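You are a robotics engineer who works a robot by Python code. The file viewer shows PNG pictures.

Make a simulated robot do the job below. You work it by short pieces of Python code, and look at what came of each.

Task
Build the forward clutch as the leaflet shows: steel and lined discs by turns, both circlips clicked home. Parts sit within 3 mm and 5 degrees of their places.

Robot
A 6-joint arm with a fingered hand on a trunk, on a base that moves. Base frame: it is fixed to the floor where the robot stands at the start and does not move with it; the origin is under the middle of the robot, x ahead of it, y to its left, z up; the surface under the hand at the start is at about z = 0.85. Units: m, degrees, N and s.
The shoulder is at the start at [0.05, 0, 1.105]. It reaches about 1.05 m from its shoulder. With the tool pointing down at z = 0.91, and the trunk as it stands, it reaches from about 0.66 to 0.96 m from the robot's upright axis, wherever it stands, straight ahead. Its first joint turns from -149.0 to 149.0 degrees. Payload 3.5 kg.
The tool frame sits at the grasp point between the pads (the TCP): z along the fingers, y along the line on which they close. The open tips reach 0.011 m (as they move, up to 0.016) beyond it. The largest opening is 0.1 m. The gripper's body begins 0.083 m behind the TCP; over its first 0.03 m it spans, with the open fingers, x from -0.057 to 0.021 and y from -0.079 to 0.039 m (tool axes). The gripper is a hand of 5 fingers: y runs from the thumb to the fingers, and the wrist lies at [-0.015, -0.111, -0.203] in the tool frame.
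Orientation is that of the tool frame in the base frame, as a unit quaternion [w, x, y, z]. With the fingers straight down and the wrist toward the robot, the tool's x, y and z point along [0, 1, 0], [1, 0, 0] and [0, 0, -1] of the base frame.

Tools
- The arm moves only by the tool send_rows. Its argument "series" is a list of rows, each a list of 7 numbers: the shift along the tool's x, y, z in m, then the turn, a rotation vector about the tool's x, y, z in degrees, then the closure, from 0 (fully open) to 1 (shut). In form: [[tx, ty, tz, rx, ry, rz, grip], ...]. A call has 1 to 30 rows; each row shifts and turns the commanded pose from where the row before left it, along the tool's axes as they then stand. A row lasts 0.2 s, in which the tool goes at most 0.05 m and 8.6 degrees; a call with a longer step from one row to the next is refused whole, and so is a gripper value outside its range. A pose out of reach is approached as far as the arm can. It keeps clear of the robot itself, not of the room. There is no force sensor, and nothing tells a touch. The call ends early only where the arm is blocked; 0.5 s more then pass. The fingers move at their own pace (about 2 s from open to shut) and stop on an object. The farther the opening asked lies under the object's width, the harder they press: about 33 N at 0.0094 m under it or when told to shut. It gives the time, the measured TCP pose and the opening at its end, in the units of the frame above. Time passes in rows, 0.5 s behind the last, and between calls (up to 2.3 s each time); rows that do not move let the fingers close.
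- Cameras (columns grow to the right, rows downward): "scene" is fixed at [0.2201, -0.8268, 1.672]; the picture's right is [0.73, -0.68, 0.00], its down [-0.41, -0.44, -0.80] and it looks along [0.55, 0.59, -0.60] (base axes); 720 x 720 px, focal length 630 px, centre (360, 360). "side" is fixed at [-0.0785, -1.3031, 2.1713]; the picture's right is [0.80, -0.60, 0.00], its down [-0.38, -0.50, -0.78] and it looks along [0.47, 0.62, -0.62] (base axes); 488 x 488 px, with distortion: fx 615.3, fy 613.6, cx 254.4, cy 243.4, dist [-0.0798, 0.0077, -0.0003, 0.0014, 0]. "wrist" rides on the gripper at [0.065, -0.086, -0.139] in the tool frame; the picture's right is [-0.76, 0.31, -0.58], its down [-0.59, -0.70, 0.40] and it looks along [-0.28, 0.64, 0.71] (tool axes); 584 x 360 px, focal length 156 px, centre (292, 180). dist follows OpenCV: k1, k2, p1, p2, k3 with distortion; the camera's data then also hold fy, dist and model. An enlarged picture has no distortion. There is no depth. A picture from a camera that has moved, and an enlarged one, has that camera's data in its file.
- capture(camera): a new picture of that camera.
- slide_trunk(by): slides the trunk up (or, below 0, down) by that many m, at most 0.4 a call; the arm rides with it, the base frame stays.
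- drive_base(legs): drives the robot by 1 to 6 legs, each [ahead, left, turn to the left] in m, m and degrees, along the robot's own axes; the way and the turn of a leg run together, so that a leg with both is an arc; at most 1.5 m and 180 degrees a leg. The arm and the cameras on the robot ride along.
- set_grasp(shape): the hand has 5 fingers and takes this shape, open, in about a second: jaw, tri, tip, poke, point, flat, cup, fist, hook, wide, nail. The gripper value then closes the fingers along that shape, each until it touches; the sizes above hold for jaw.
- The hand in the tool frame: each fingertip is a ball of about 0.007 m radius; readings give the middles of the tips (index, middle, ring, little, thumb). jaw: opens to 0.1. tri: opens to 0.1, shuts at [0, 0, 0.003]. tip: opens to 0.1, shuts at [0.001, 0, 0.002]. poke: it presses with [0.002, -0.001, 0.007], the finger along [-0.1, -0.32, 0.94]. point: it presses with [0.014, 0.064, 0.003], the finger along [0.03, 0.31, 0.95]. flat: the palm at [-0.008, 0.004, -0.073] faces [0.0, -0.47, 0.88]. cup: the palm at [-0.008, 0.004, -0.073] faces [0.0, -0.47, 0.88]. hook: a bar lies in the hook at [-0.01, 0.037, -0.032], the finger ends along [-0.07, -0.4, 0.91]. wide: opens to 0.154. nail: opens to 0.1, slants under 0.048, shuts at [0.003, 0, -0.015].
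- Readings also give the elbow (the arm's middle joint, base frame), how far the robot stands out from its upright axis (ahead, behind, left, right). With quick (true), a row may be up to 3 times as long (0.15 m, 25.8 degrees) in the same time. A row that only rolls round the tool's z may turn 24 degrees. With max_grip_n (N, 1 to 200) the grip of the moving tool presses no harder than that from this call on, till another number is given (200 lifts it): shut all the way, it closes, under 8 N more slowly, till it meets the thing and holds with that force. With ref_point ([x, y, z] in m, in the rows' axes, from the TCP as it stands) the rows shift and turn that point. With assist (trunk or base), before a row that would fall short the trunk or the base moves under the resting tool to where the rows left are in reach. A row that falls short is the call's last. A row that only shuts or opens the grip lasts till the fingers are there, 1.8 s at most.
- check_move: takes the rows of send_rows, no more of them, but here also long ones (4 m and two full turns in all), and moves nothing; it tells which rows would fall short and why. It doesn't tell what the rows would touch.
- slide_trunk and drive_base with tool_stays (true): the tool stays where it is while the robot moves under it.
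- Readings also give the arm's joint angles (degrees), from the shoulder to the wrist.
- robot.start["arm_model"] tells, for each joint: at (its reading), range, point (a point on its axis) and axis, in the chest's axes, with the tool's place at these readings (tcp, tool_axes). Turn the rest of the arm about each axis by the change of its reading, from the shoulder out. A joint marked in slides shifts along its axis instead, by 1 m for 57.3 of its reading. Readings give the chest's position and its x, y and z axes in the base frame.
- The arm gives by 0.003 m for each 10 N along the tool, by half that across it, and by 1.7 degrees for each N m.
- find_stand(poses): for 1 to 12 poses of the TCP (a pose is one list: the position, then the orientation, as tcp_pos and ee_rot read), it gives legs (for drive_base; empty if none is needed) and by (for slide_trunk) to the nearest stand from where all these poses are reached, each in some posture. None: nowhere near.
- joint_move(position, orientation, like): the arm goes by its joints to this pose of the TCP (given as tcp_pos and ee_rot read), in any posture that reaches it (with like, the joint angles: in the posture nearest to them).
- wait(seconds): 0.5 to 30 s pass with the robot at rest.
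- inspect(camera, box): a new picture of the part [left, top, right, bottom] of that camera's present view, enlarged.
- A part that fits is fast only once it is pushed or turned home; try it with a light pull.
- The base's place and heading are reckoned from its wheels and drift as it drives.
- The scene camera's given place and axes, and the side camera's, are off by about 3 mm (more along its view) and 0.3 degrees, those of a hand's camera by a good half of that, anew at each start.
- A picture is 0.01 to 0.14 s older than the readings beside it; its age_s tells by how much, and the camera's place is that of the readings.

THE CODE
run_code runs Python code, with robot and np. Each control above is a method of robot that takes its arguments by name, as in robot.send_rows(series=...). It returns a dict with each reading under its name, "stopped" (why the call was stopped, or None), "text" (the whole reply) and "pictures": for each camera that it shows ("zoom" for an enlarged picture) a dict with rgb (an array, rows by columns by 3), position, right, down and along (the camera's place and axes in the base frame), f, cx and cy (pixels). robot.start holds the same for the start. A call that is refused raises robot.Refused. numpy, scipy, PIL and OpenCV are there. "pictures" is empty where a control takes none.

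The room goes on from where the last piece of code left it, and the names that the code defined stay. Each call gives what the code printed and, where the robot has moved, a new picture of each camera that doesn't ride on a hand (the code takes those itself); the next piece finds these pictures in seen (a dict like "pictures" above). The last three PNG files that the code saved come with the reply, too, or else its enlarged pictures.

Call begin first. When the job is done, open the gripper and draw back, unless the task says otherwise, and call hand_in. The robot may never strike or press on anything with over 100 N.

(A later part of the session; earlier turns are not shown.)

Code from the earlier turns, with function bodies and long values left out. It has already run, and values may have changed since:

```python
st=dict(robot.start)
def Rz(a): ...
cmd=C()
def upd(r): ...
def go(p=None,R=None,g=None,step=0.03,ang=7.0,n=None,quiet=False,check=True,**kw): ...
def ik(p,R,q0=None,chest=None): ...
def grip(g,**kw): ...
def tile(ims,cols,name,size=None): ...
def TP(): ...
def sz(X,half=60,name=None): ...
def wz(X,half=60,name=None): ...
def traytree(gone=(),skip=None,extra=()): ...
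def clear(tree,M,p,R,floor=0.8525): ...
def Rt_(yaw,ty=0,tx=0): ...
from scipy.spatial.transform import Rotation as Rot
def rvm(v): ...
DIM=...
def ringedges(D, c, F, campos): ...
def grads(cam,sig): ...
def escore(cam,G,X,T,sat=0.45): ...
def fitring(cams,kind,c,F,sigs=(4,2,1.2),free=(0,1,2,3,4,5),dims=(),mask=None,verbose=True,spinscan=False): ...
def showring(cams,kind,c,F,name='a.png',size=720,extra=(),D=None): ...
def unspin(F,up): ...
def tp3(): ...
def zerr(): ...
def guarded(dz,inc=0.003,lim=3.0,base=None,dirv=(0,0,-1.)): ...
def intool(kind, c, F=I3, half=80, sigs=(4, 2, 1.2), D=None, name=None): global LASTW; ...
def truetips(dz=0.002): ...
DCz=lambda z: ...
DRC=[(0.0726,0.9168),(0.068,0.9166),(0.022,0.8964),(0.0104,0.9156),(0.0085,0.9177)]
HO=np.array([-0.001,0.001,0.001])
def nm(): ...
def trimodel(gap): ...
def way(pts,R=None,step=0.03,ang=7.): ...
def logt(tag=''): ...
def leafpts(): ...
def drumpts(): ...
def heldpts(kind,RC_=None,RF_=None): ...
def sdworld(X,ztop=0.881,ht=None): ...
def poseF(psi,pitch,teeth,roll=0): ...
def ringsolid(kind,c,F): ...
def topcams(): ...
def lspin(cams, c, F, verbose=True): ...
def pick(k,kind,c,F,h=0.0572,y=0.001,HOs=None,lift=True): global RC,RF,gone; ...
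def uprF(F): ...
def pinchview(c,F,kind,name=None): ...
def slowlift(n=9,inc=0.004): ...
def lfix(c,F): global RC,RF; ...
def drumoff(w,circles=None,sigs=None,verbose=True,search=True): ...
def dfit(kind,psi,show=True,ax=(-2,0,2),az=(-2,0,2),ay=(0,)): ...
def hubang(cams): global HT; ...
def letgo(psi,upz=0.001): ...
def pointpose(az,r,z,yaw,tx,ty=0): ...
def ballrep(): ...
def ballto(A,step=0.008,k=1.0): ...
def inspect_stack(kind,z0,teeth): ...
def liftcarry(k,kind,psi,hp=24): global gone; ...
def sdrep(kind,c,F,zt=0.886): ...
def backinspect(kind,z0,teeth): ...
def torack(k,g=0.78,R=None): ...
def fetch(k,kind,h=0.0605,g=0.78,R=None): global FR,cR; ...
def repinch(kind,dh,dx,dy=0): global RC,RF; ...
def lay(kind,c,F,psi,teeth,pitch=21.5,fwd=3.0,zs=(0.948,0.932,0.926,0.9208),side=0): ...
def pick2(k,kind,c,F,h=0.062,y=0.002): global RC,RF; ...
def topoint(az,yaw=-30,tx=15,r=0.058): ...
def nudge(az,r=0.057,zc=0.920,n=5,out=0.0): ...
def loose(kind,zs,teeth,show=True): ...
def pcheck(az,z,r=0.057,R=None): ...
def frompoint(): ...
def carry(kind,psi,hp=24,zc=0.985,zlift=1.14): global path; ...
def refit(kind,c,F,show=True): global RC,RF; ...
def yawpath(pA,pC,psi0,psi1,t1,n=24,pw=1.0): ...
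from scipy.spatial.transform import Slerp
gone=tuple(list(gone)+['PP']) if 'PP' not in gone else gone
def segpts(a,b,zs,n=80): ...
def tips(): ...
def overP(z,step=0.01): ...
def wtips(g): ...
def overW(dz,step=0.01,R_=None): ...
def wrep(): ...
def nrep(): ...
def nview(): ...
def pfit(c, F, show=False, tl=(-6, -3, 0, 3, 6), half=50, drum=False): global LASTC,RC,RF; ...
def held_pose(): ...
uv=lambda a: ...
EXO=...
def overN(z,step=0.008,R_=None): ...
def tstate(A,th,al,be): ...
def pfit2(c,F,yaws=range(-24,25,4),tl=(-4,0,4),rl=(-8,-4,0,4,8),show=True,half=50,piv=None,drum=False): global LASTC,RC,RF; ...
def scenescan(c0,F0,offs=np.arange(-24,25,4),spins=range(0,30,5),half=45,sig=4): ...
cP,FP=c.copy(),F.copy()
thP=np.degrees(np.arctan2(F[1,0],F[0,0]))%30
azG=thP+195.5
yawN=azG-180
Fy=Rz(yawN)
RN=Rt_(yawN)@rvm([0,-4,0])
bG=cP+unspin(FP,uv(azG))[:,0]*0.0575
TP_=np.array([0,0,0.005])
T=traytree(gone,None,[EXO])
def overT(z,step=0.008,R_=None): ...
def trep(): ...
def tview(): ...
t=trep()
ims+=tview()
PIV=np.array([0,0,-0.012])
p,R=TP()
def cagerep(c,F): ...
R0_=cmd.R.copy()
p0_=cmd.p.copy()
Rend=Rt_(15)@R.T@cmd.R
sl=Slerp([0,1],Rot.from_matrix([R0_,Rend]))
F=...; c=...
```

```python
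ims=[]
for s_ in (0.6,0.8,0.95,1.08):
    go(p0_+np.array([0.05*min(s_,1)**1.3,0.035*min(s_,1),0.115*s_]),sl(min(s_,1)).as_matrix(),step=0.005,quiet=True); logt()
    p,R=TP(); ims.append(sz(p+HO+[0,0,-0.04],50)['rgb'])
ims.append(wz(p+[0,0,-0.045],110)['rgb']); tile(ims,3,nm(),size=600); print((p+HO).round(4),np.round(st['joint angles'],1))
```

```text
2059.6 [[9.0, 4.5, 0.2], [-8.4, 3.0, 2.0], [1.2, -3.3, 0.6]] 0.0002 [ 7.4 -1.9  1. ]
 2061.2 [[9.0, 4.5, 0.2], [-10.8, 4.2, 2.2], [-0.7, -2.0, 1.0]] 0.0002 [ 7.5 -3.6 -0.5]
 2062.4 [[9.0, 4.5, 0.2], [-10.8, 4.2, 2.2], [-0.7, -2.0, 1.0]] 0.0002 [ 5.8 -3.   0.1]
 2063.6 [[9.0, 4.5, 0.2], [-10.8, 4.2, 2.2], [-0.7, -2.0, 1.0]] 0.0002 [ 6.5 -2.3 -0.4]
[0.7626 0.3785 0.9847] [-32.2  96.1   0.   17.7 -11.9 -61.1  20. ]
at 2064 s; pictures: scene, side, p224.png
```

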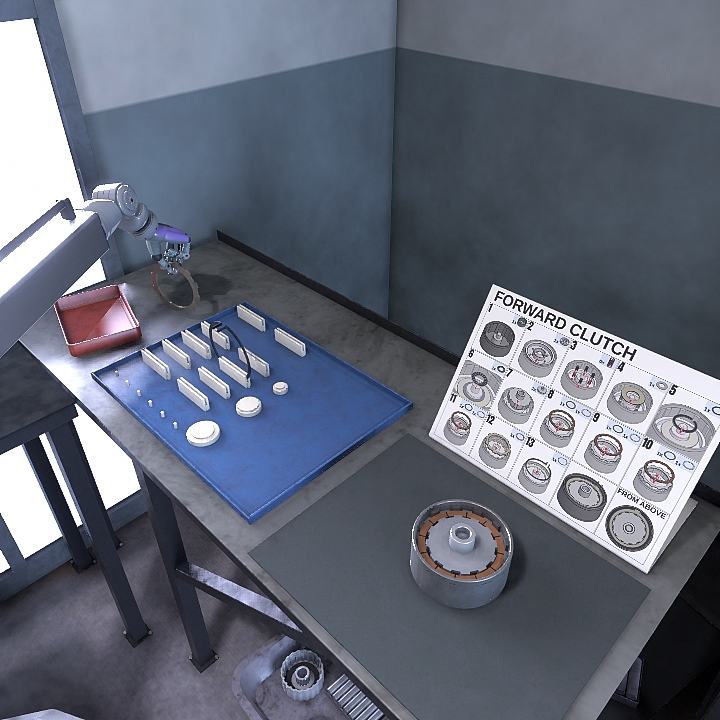

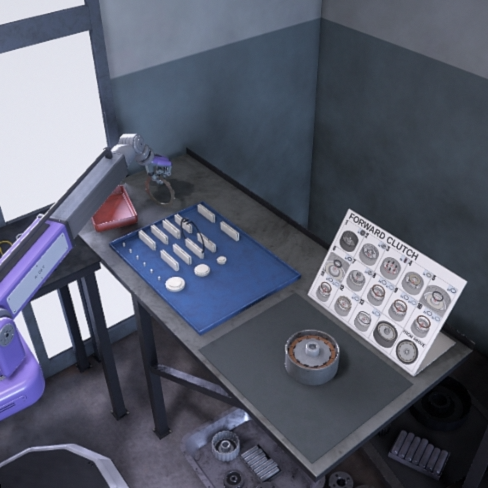

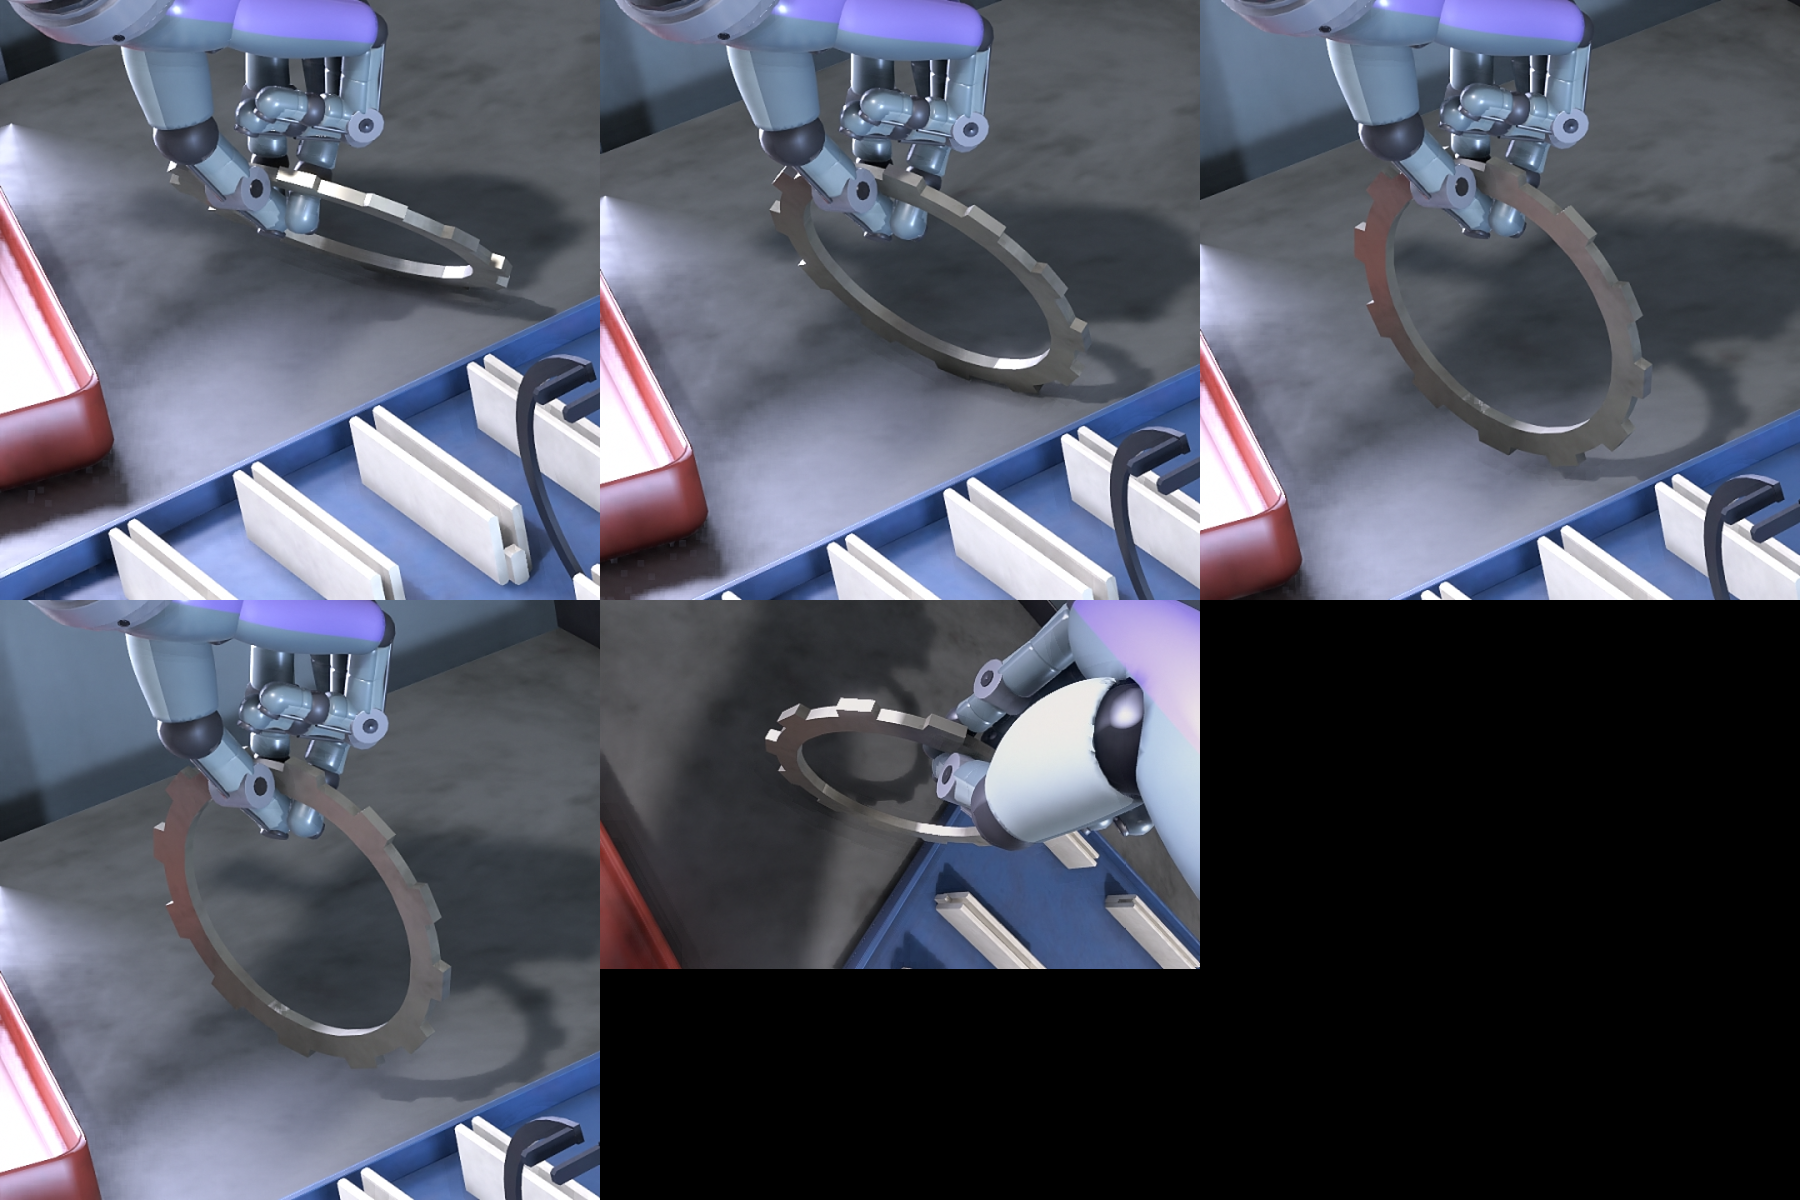

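```python
PIV=np.array([0,0,-0.017])
RF=np.c_[[0,0,-1.],[-1,0,0],[0,1.,0]]; RF[:,1]=np.cross(RF[:,2],RF[:,0]); RF=RF@Rz(15); RC=PIV+[0,0,0.0575]
c,F=pfit2(*held_pose(),yaws=(-8,-4,0,4,8),tl=(-20,-15,-10,-5,0,5),rl=(-8,-4,0,4,8),piv=PIV); cagerep(c,F); print(RC,RF.round(3))
for i in range(4):
    upd(robot.wait(seconds=2)); logt()
c,F=pfit2(*held_pose(),yaws=(-4,0,4),tl=(-5,0,5),rl=(-4,0,4),piv=PIV); cagerep(c,F); print(RC,RF.round(3))
```

```text
score 0.725 c [0.762  0.3767 0.9413] n [ 0.929  0.37  -0.011]
tilt 89.4 high az 22 low z 0.8748 min y 0.3139 tips R [42.4 40.4] n [-6.3  1.3]
   tips R [42.4 40.4 40.4] n [ 6.3  3.6 -1.3] [[9.0, 4.5, 0.2], [-10.8, 4.2, 2.2], [-0.7, -2.0, 1.0]]
[-0.0015 -0.0009  0.0434] [[-0.231 -0.966  0.117]
 [ 0.034  0.112  0.993]
 [-0.972  0.233  0.007]]
 2065.6 [[9.0, 4.5, 0.2], [-10.8, 4.2, 2.2], [-0.7, -2.0, 1.0]] 0.0002 [ 6.6 -2.3 -0.4]
 2067.6 [[9.0, 4.5, 0.2], [-10.8, 4.2, 2.2], [-0.7, -2.0, 1.0]] 0.0002 [ 6.6 -2.3 -0.4]
 2069.6 [[9.0, 4.5, 0.2], [-10.8, 4.2, 2.2], [-0.7, -2.0, 1.0]] 0.0002 [ 6.6 -2.3 -0.4]
 2071.6 [[9.0, 4.5, 0.2], [-10.8, 4.2, 2.2], [-0.7, -2.0, 1.0]] 0.0002 [ 6.6 -2.3 -0.4]
score 0.724 c [0.7613 0.3768 0.9411] n [ 0.929  0.37  -0.026]
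tilt 88.5 high az 22 low z 0.8746 min y 0.3141 tips R [42.6 40.6] n [-6.2  1.4]
   tips R [42.6 40.8 40.6] n [ 6.2  3.6 -1.4] [[9.0, 4.5, 0.2], [-10.8, 4.2, 2.2], [-0.7, -2.0, 1.0]]
[-0.0012 -0.0015  0.0436] [[-0.231 -0.966  0.118]
 [ 0.05   0.109  0.993]
 [-0.972  0.235  0.023]]
at 2072 s; pictures: scene, side, p225.png, p226.png
```

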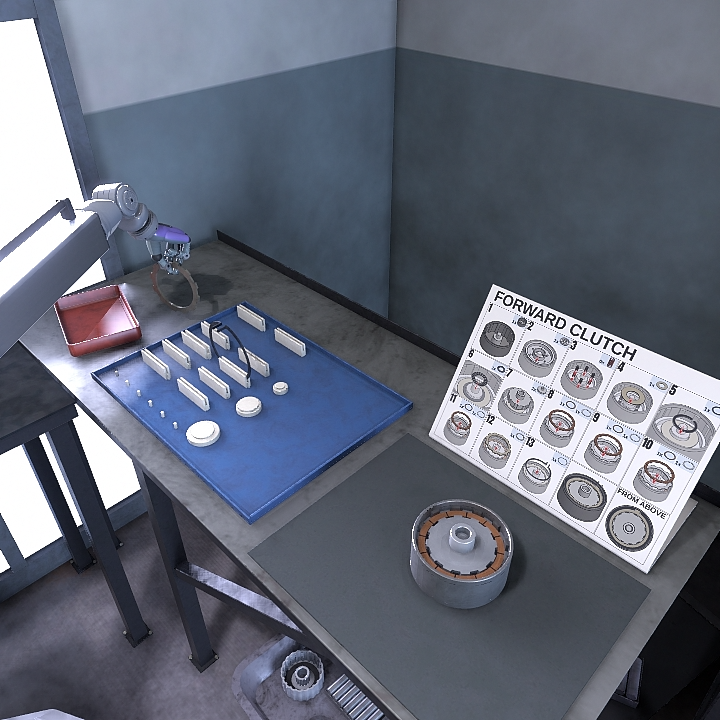

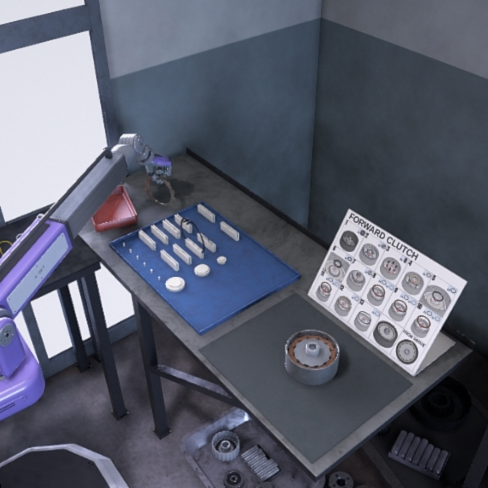

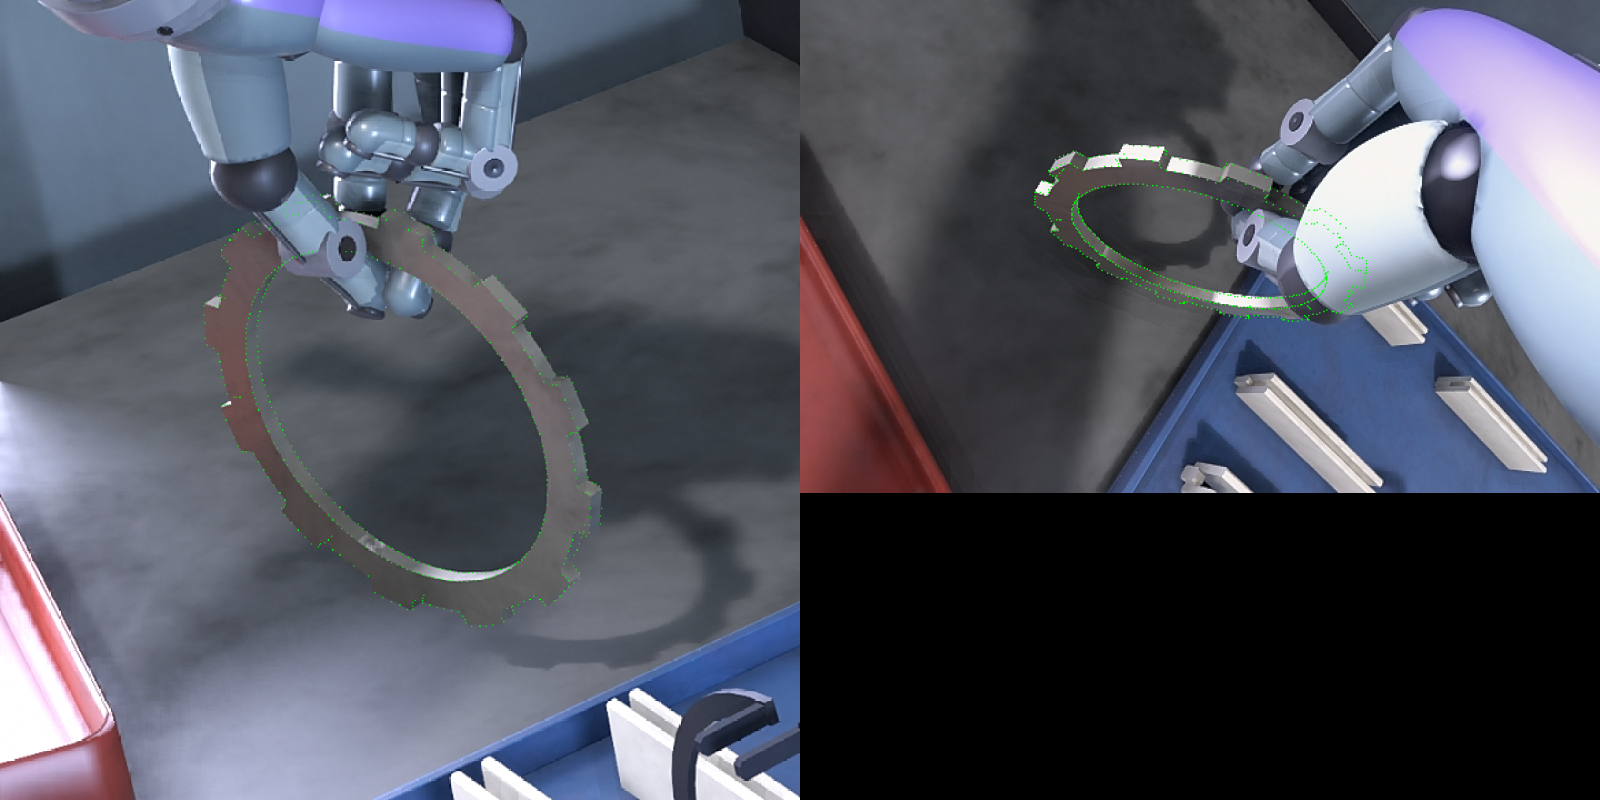

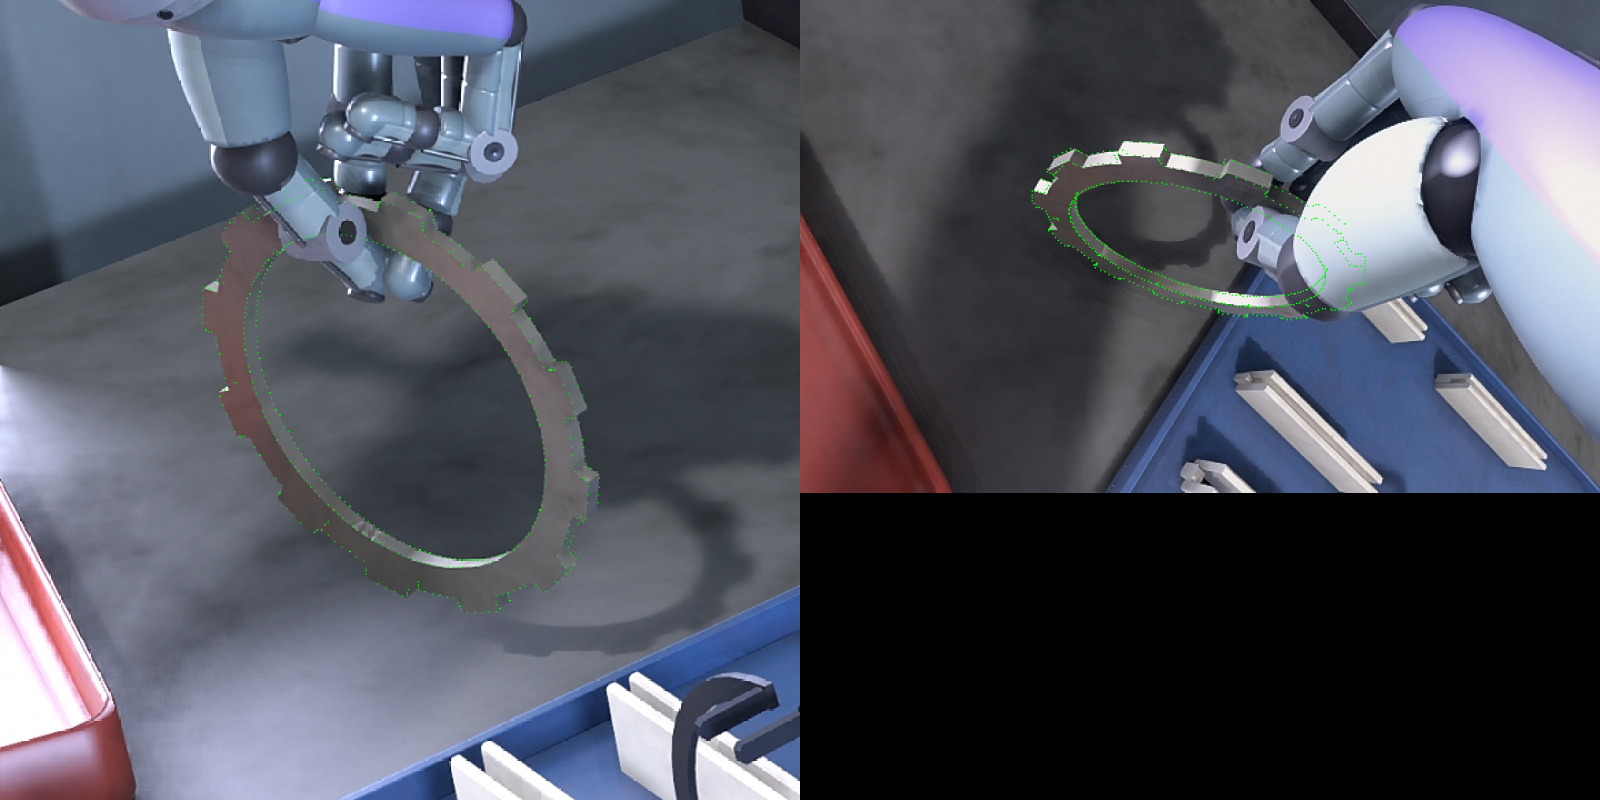

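```python
psi=-43; yawD=psi-6.8; RDr=Rt_(yawD)
pts=[(np.array([0.755,0.37,1.03]),Rt_(15)),(np.array([0.66,0.30,1.04]),Rt_(12)),(np.array([0.635,0.10,1.04]),Rt_(5)),(np.array([0.645,-0.15,1.05]),Rt_(-12)),(np.array([0.69,-0.38,1.06]),Rt_(-35)),(DCz(1.06)+uv(psi)*0.048,RDr)]
T=traytree(gone,None,[EXO,leafpts(),drumpts()]); M=np.vstack([trimodel(0),heldpts('P')]); cl=[]
prev=TP()
for p_,R_ in pts:
    sl=Slerp([0,1],Rot.from_matrix([prev[1],R_])); cl.append(round(min(clear(T,M,prev[0]+(p_-prev[0])*s_,sl(s_).as_matrix(),floor=0) for s_ in np.linspace(0,1,12))*1000)); prev=(p_,R_)
print(cl,[ik(*q_)[0][3].round(1) for q_ in pts]); assert min(cl)>15
way(pts[:3],step=0.018,ang=4); logt()
way(pts[3:],step=0.018,ang=4); upd(robot.wait(seconds=1.5)); logt()
HO[:]=0; w=drumoff(wz(DCz(0.93),130),DRC[:2])
c,F=pfit2(*held_pose(),yaws=(-8,-4,0,4,8),tl=(-5,0,5),rl=(-4,0,4),piv=PIV,half=65,drum=True); cagerep(c,F); print(RC,RF.round(3))
```

```text
[31, 41, 39, 49, 53, 19] [np.float64(17.3), np.float64(10.8), np.float64(5.0), np.float64(4.6), np.float64(10.5), np.float64(17.8)]
 2076.3 [[9.0, 4.5, 0.2], [-10.8, 4.2, 2.2], [-0.7, -2.0, 1.0]] 0.0002 [ 4.2 -1.6 -0.2]
 2087.0 [[9.0, 4.5, 0.2], [-10.8, 4.2, 2.2], [-0.7, -2.0, 1.0]] 0.0002 [-0.3 -1.9 -1.9]
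HO [-0.3 -0.8 -0.5] score 0.926
HO [-0.4 -0.7 -0.6] score 0.654
score 0.546 c [ 0.7525 -0.5413  1.0146] n [ 0.718 -0.696 -0.029]
tilt 88.3 high az 316 low z 0.9484 min y -0.5908 tips R [42.7 40.7] n [-4.4  3.1]
   tips R [42.7 41.1 40.7] n [ 4.4  2.1 -3.1] [[9.0, 4.5, 0.2], [-10.8, 4.2, 2.2], [-0.7, -2.0, 1.0]]
[-0.0006 -0.0001  0.0438] [[-0.254 -0.962  0.103]
 [ 0.053  0.092  0.994]
 [-0.966  0.258  0.028]]
at 2087 s; pictures: scene, side, p227.png
```

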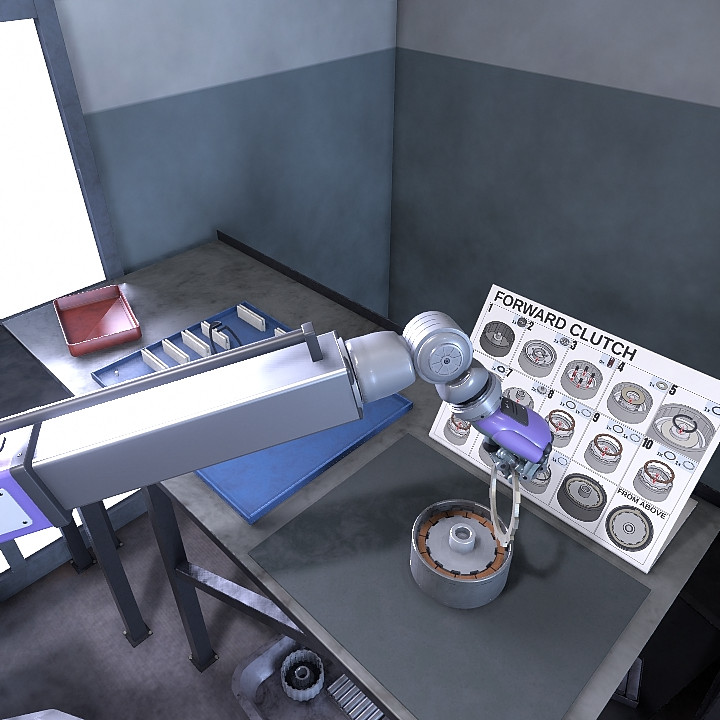

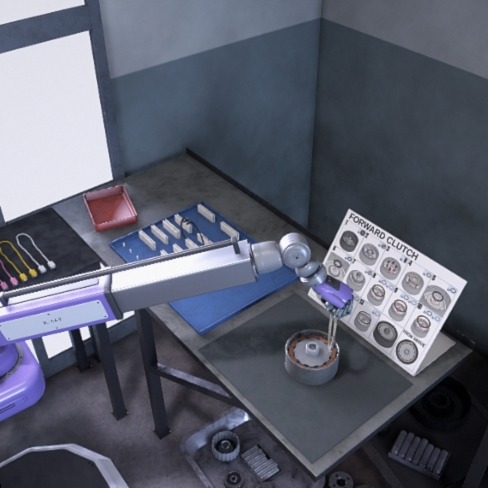

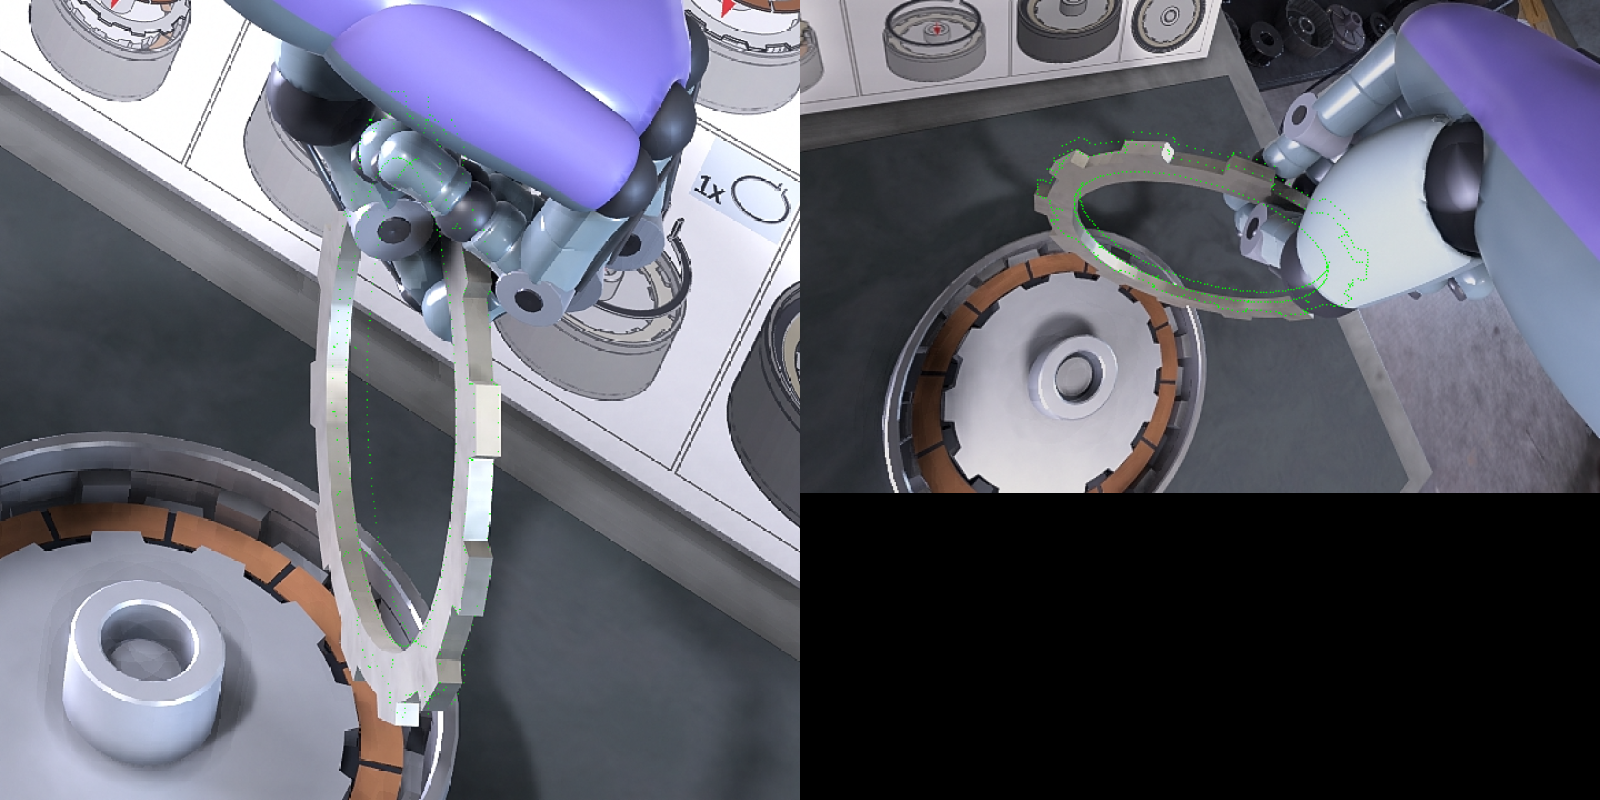

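```python
def mfit(cams,kind,c,F,dn=(-3,0,3),a1=(-4,0,4),a2=(-3,0,3),sp=(0,),top=5,sig=2.5,free=(0,1,2,3,4,5)):
    G=[grads(k,sig) for k in cams]; G1=[grads(k,1.3) for k in cams]; D=DIM[kind]; out=[]
    S=lambda c_,F_,G_:np.mean([escore(k,g,*ringedges(D,c_,F_,np.array(k['position']))) for k,g in zip(cams,G_)])
    for d_ in dn:
        for x in a1:
            for y in a2:
                for z in sp:
                    c_=c+F[:,2]*d_*1e-3; F_=F@rvm([x,y,z]); out.append((S(c_,F_,G),c_,F_))
    out.sort(key=lambda o:-o[0]); res=[]
    for _,c_,F_ in out[:top]:
        c2,F2,_=fitring(cams,kind,c_,F_,sigs=(2.5,1.3),free=free,verbose=False); res.append((S(c2,F2,G1),c2,F2))
    sc_,c,F=max(res,key=lambda o:o[0]); print('score %.2f'%sc_,end=' '); return c,F
_,dD,sD=poseF(psi,0,0)
def prep(c,F):
    n=F[:,2]*np.sign(F[:,2]@(dD+[0,0,1.])); al=np.degrees(np.arccos(n[2])); hd=np.degrees(np.arctan2(n[1],n[0])); dn=np.cross(n,np.cross(n,[0,0,1.])); dn/=np.linalg.norm(dn)
    b=c+dn*0.0667-n*0.0025-DCz(0); ax=np.cross(n,[0,0,1.]); Ql=Rot.from_rotvec(ax/np.linalg.norm(ax)*np.arccos(n[2])).as_matrix(); e=Ql@F[:,0]; o=c-DCz(0)
    print('incl %.1f heading %.1f | foot along %.1f side %.1f z %.4f | centre along %.1f side %.1f z %.4f | teeth %.1f'%(al,hd,b@dD*1000,b@sD*1000,b[2],o@dD*1000,o@sD*1000,c[2],np.degrees(np.arctan2(e[1],e[0]))%30)); return al,hd,b
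def pl(c,F,show=True,**kw):
    global RC,RF,LASTC
    cams=[sz(c,62),drumoff(wz(c-HO+[0,0,-0.01],125),DRC[:2],verbose=False)]; LASTC=cams; c,F=mfit(cams,'P',c,F,**kw); p,R=TP(); RC=R.T@(c-p-HO); RF=R.T@F
    r=prep(c,F)
    if show: showring(cams,'P',c,F,name=nm(),size=800)
    return c,F,r
c,F,r=pl(c,F,dn=(-4,-2,0,2),a1=(-4,0,4),a2=(-3,0,3))
def plate_at(al,foot,zf=0.9018):
    Fp=rvm(sD*al)@Rz(psi+15); e1=rvm(sD*al)@dD; return DCz(zf)+dD*foot*1e-3-e1*0.0667+Fp[:,2]*0.0025,Fp
for al in (90,80,70,60,50,40,30,22,16,10,4):
    row=[]
    for foot in range(46,69,2):
        cc,Fp=plate_at(al,foot); sd=sdworld(ringsolid('P',cc,Fp),0.89).min(0)[:4]*1000; row.append('%5.1f'%sd.min())
    print(al,' '.join(row))
print('  ',' '.join('%5d'%f for f in range(46,69,2)))
```

```text
score 0.74 incl 93.7 heading -42.8 | foot along 39.2 side -3.4 z 0.9472 | centre along 46.0 side -3.4 z 1.0136 | teeth 0.5
90  -1.1   0.1  -0.4  -0.4  -0.4  -1.3  -2.1  -2.0  -1.8  -2.1  -2.1  -2.0
80  -1.3   0.1   0.8   0.2   0.2  -0.1  -0.7  -1.9  -2.2  -2.0  -2.2  -2.1
70  -1.4  -0.1   1.2   1.2   0.7   0.4  -0.1  -0.8  -1.6  -2.2  -2.0  -2.2
60  -1.6  -0.3   0.9   0.9   1.1   0.5   0.1  -0.2  -1.3  -2.2  -2.1  -2.2
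50  -1.8  -0.6   0.4   0.4   0.5   2.0   0.5  -0.3  -0.6  -1.5  -2.1  -2.2
40  -1.9  -1.0  -0.1  -0.1  -0.1   1.4   2.2   0.7  -0.7  -1.5  -2.2  -2.0
30  -2.0  -1.3  -0.6  -0.6  -0.6   0.9   2.9   1.8   0.7  -0.5  -2.0  -2.1
22  -2.1  -1.7  -1.2  -1.2  -1.1   0.7   2.7   2.4   1.7   0.4  -0.9  -2.2
16  -2.1  -1.8  -1.6  -1.6  -1.3   0.5   1.2   1.2   1.2   1.1  -0.1  -1.7
10  -2.3  -2.1  -2.0  -2.0  -1.6  -1.3  -0.9  -0.4  -0.2  -0.2   0.4  -1.2
4  -2.5  -2.4  -2.4  -2.4  -2.2  -2.2  -2.2  -2.2  -2.2  -1.6   0.2  -0.7
      46    48    50    52    54    56    58    60    62    64    66    68
at 2087 s; pictures: p228.png
```

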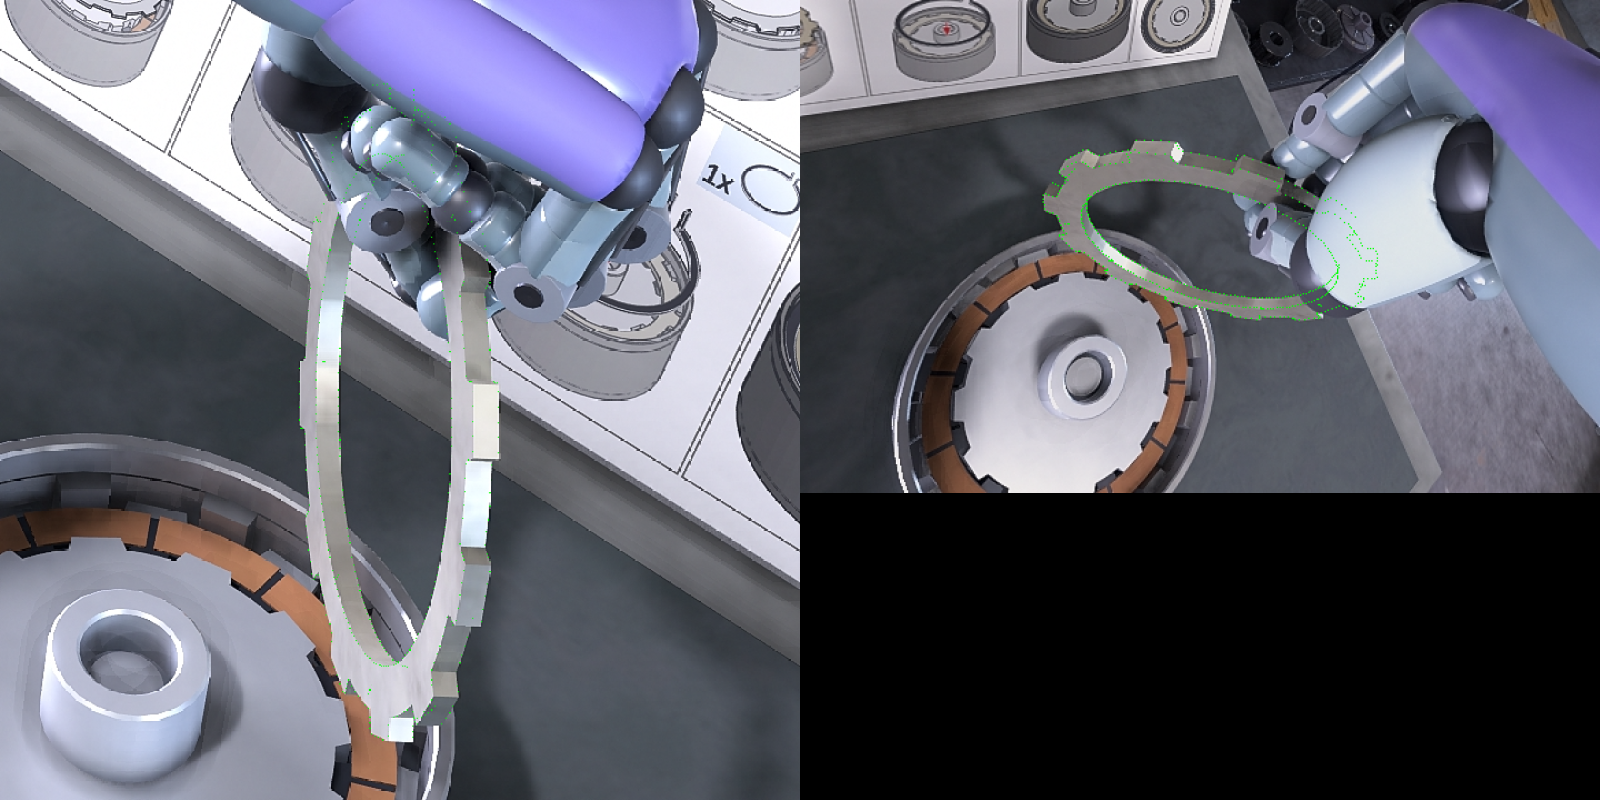

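```python
def rotpiv(Q,dp=np.zeros(3),step=0.005,ang=2.5):
    pv=cmd.p+cmd.R@PIV; R_=Q@cmd.R; go(pv+dp-R_@PIV,R_,step=step,ang=ang,quiet=True)
rotpiv(rvm(sD*-7),sD*0.0034-dD*0.003+[0,0,-0.015]); upd(robot.wait(seconds=1.5))
c,F,r=pl(*held_pose(),dn=(-4,-2,0,2,4),a1=(-4,0,4),a2=(-6,-3,0,3,6),show=False)
b=r[2]; go(cmd.p+dD*(0.0485-b@dD)-sD*(b@sD)+[0,0,0.921-b[2]],step=0.004,quiet=True); upd(robot.wait(seconds=1.5))
c,F,r=pl(*held_pose()); print(np.round(st['joint angles'],1))
```

```text
score 0.69 incl 90.3 heading -42.5 | foot along 43.8 side 0.1 z 0.9328 | centre along 46.6 side 0.1 z 0.9995 | teeth 0.5
score 0.70 incl 89.9 heading -42.5 | foot along 49.2 side 1.0 z 0.9199 | centre along 51.6 side 1.1 z 0.9866 | teeth 0.7
[ 29.1  98.6   0.   16.4 -16.2 -57.5  24.8]
at 2092 s; pictures: scene, side, p229.png
```

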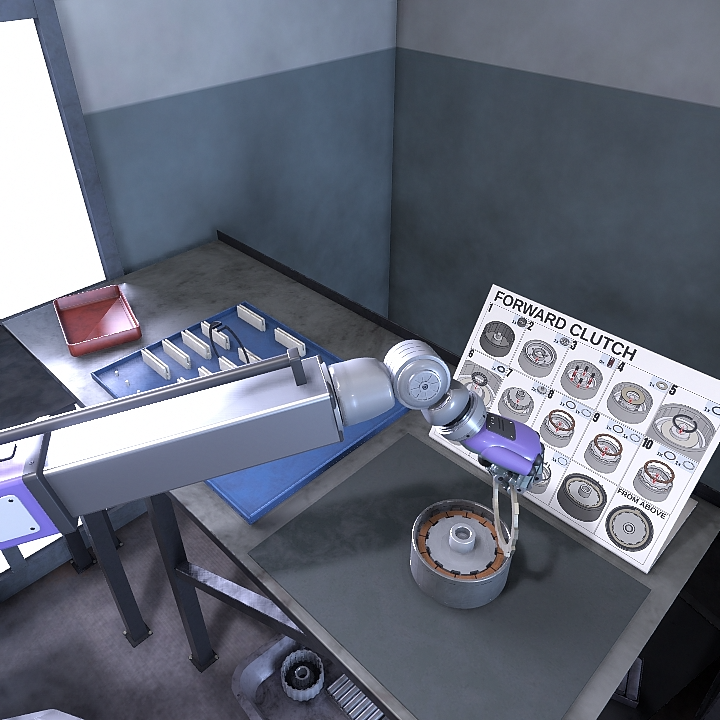

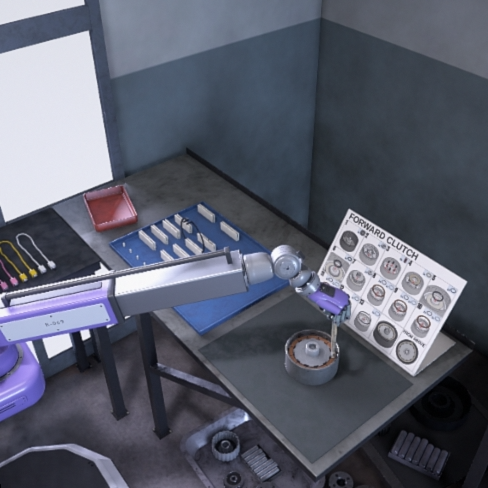

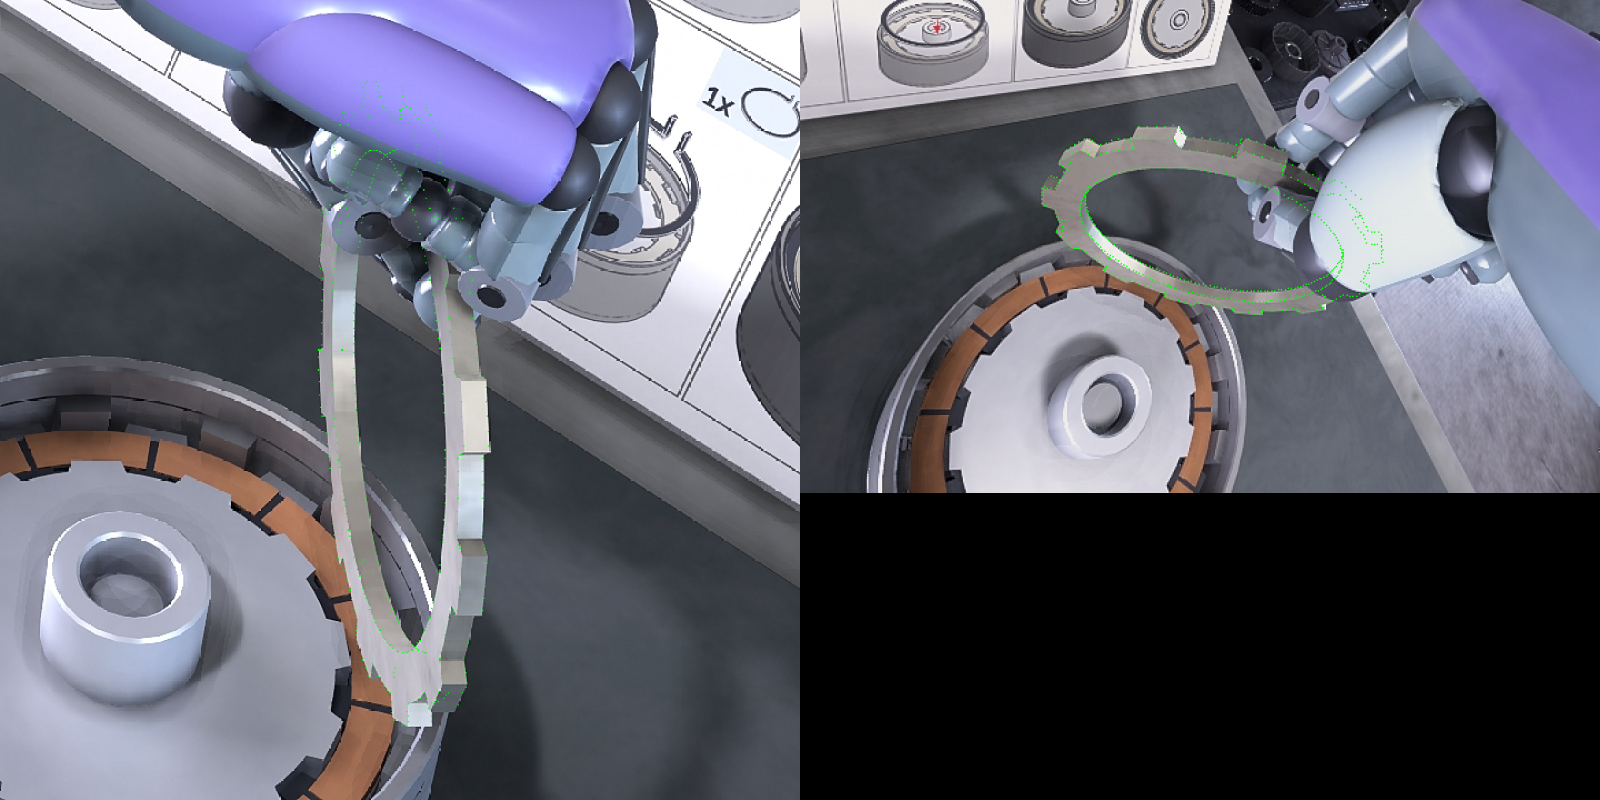

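```python
b=r[2]; go(cmd.p+dD*(0.0485-b@dD)-sD*(b@sD)*0.7+[0,0,0.9005-b[2]],step=0.003,quiet=True)
c,F,r=pl(*held_pose(),show=False)
def bandpt(c,F):
    n=F[:,2]*np.sign(F[:,2]@(dD+[0,0,1.])); dn=np.cross(n,np.cross(n,[0,0,1.])); dn/=np.linalg.norm(dn); return c-dn*0.0575
def toarc(c,F,al,foot,dlean=0,dz=0,nseg=3,show=False):
    al0,_,b0=r; f0=b0@dD*1000; bp=bandpt(c,F); p,R=TP(); print('   band in tool',(R.T@(bp-p-HO)*1000).round(1)); pv=cmd.p+cmd.R@PIV; R0=cmd.R.copy(); pts=[]
    for s_ in np.linspace(0,1,nseg+1)[1:]:
        cc,Fp=plate_at(al0+(al-al0)*s_,f0+(foot-f0)*s_); R_=rvm(sD*dlean*s_)@R0; pts.append((pv+bandpt(cc,Fp)-bp+[0,0,dz]-R_@PIV,R_))
    way(pts,step=0.005,ang=3)
    n=F[:,2]*np.sign(F[:,2]@(dD+[0,0,1.])); Q=Rot.align_vectors([Fp[:,2]],[n])[0].as_matrix()
    return pl(cc,Q@F,show=show,dn=(-3,0,3),a1=(-3,0,3),a2=(-3,0,3))
c,F,r=toarc(c,F,75,50,dz=-0.002)
c,F,r=toarc(c,F,58,53,dz=-0.002,show=True); logt()
```

```text
score 0.70 incl 90.4 heading -42.5 | foot along 48.2 side -0.8 z 0.9017 | centre along 51.2 side -0.8 z 0.9684 | teeth 0.3
   band in tool [ -2.    1.3 -13.6]
score 0.60 incl 75.6 heading -43.0 | foot along 45.8 side -0.9 z 0.9016 | centre along 31.6 side -0.9 z 0.9669 | teeth 29.4
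   band in tool [ -3.8   0.7 -16.3]
score 0.61 incl 59.1 heading -46.6 | foot along 48.4 side -2.6 z 0.9017 | centre along 16.3 side -0.6 z 0.9602 | teeth 27.2
 2098.3 [[9.0, 4.5, 0.2], [-10.8, 4.2, 2.2], [-0.5, -1.1, 0.3]] 0.0002 [ 0.1 -2.6 -3. ]
at 2098 s; pictures: scene, side, p230.png
```

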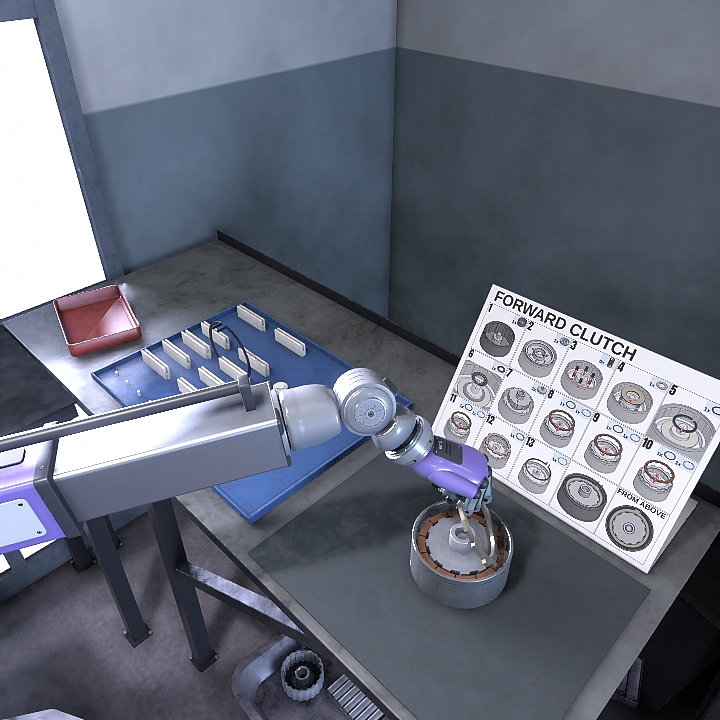

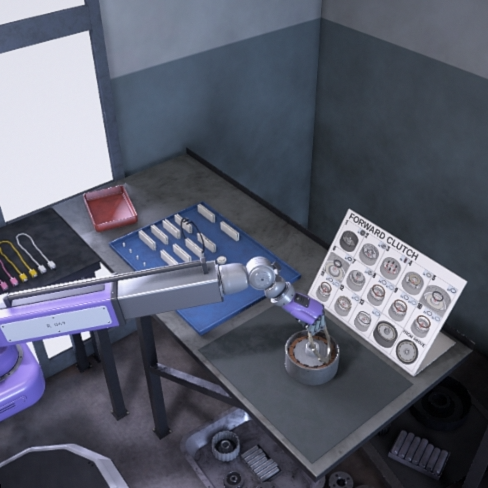

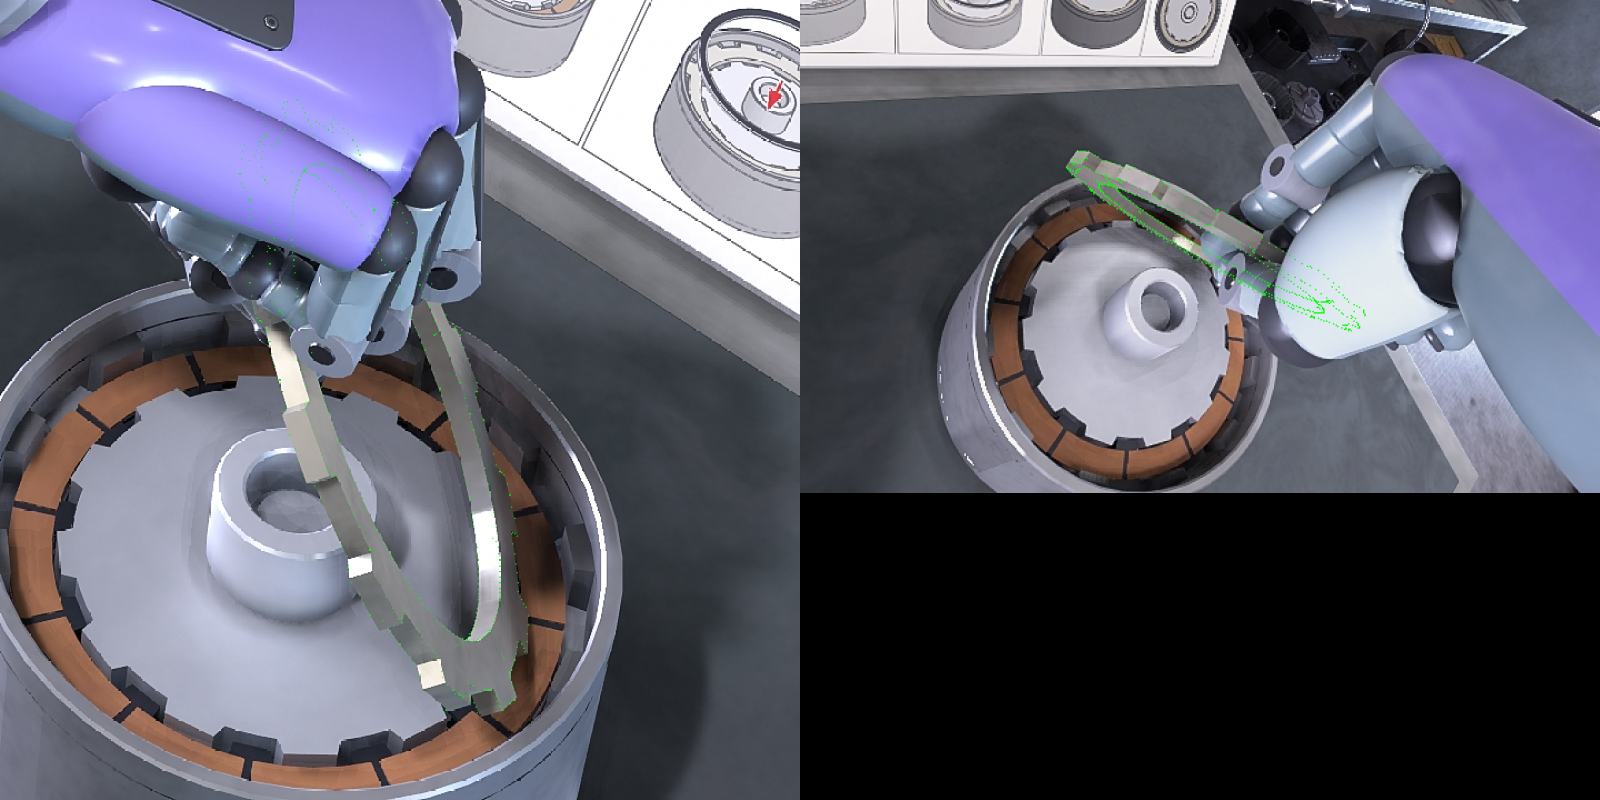

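```python
rotpiv(Rz(6)); 
c,F,r=toarc(c,F,44,56,dz=-0.001,show=True); logt()
```

```text
band in tool [ -1.3  -3.  -20.2]
score 0.57 incl 46.4 heading -46.3 | foot along 52.2 side -1.5 z 0.8977 | centre along 8.2 side 1.0 z 0.9477 | teeth 28.0
 2100.9 [[9.0, 4.5, 0.2], [-10.8, 4.2, 2.2], [-0.5, -1.1, 0.3]] 0.0002 [-1.4 -0.8 -1.9]
at 2101 s; pictures: scene, side, p231.png
```

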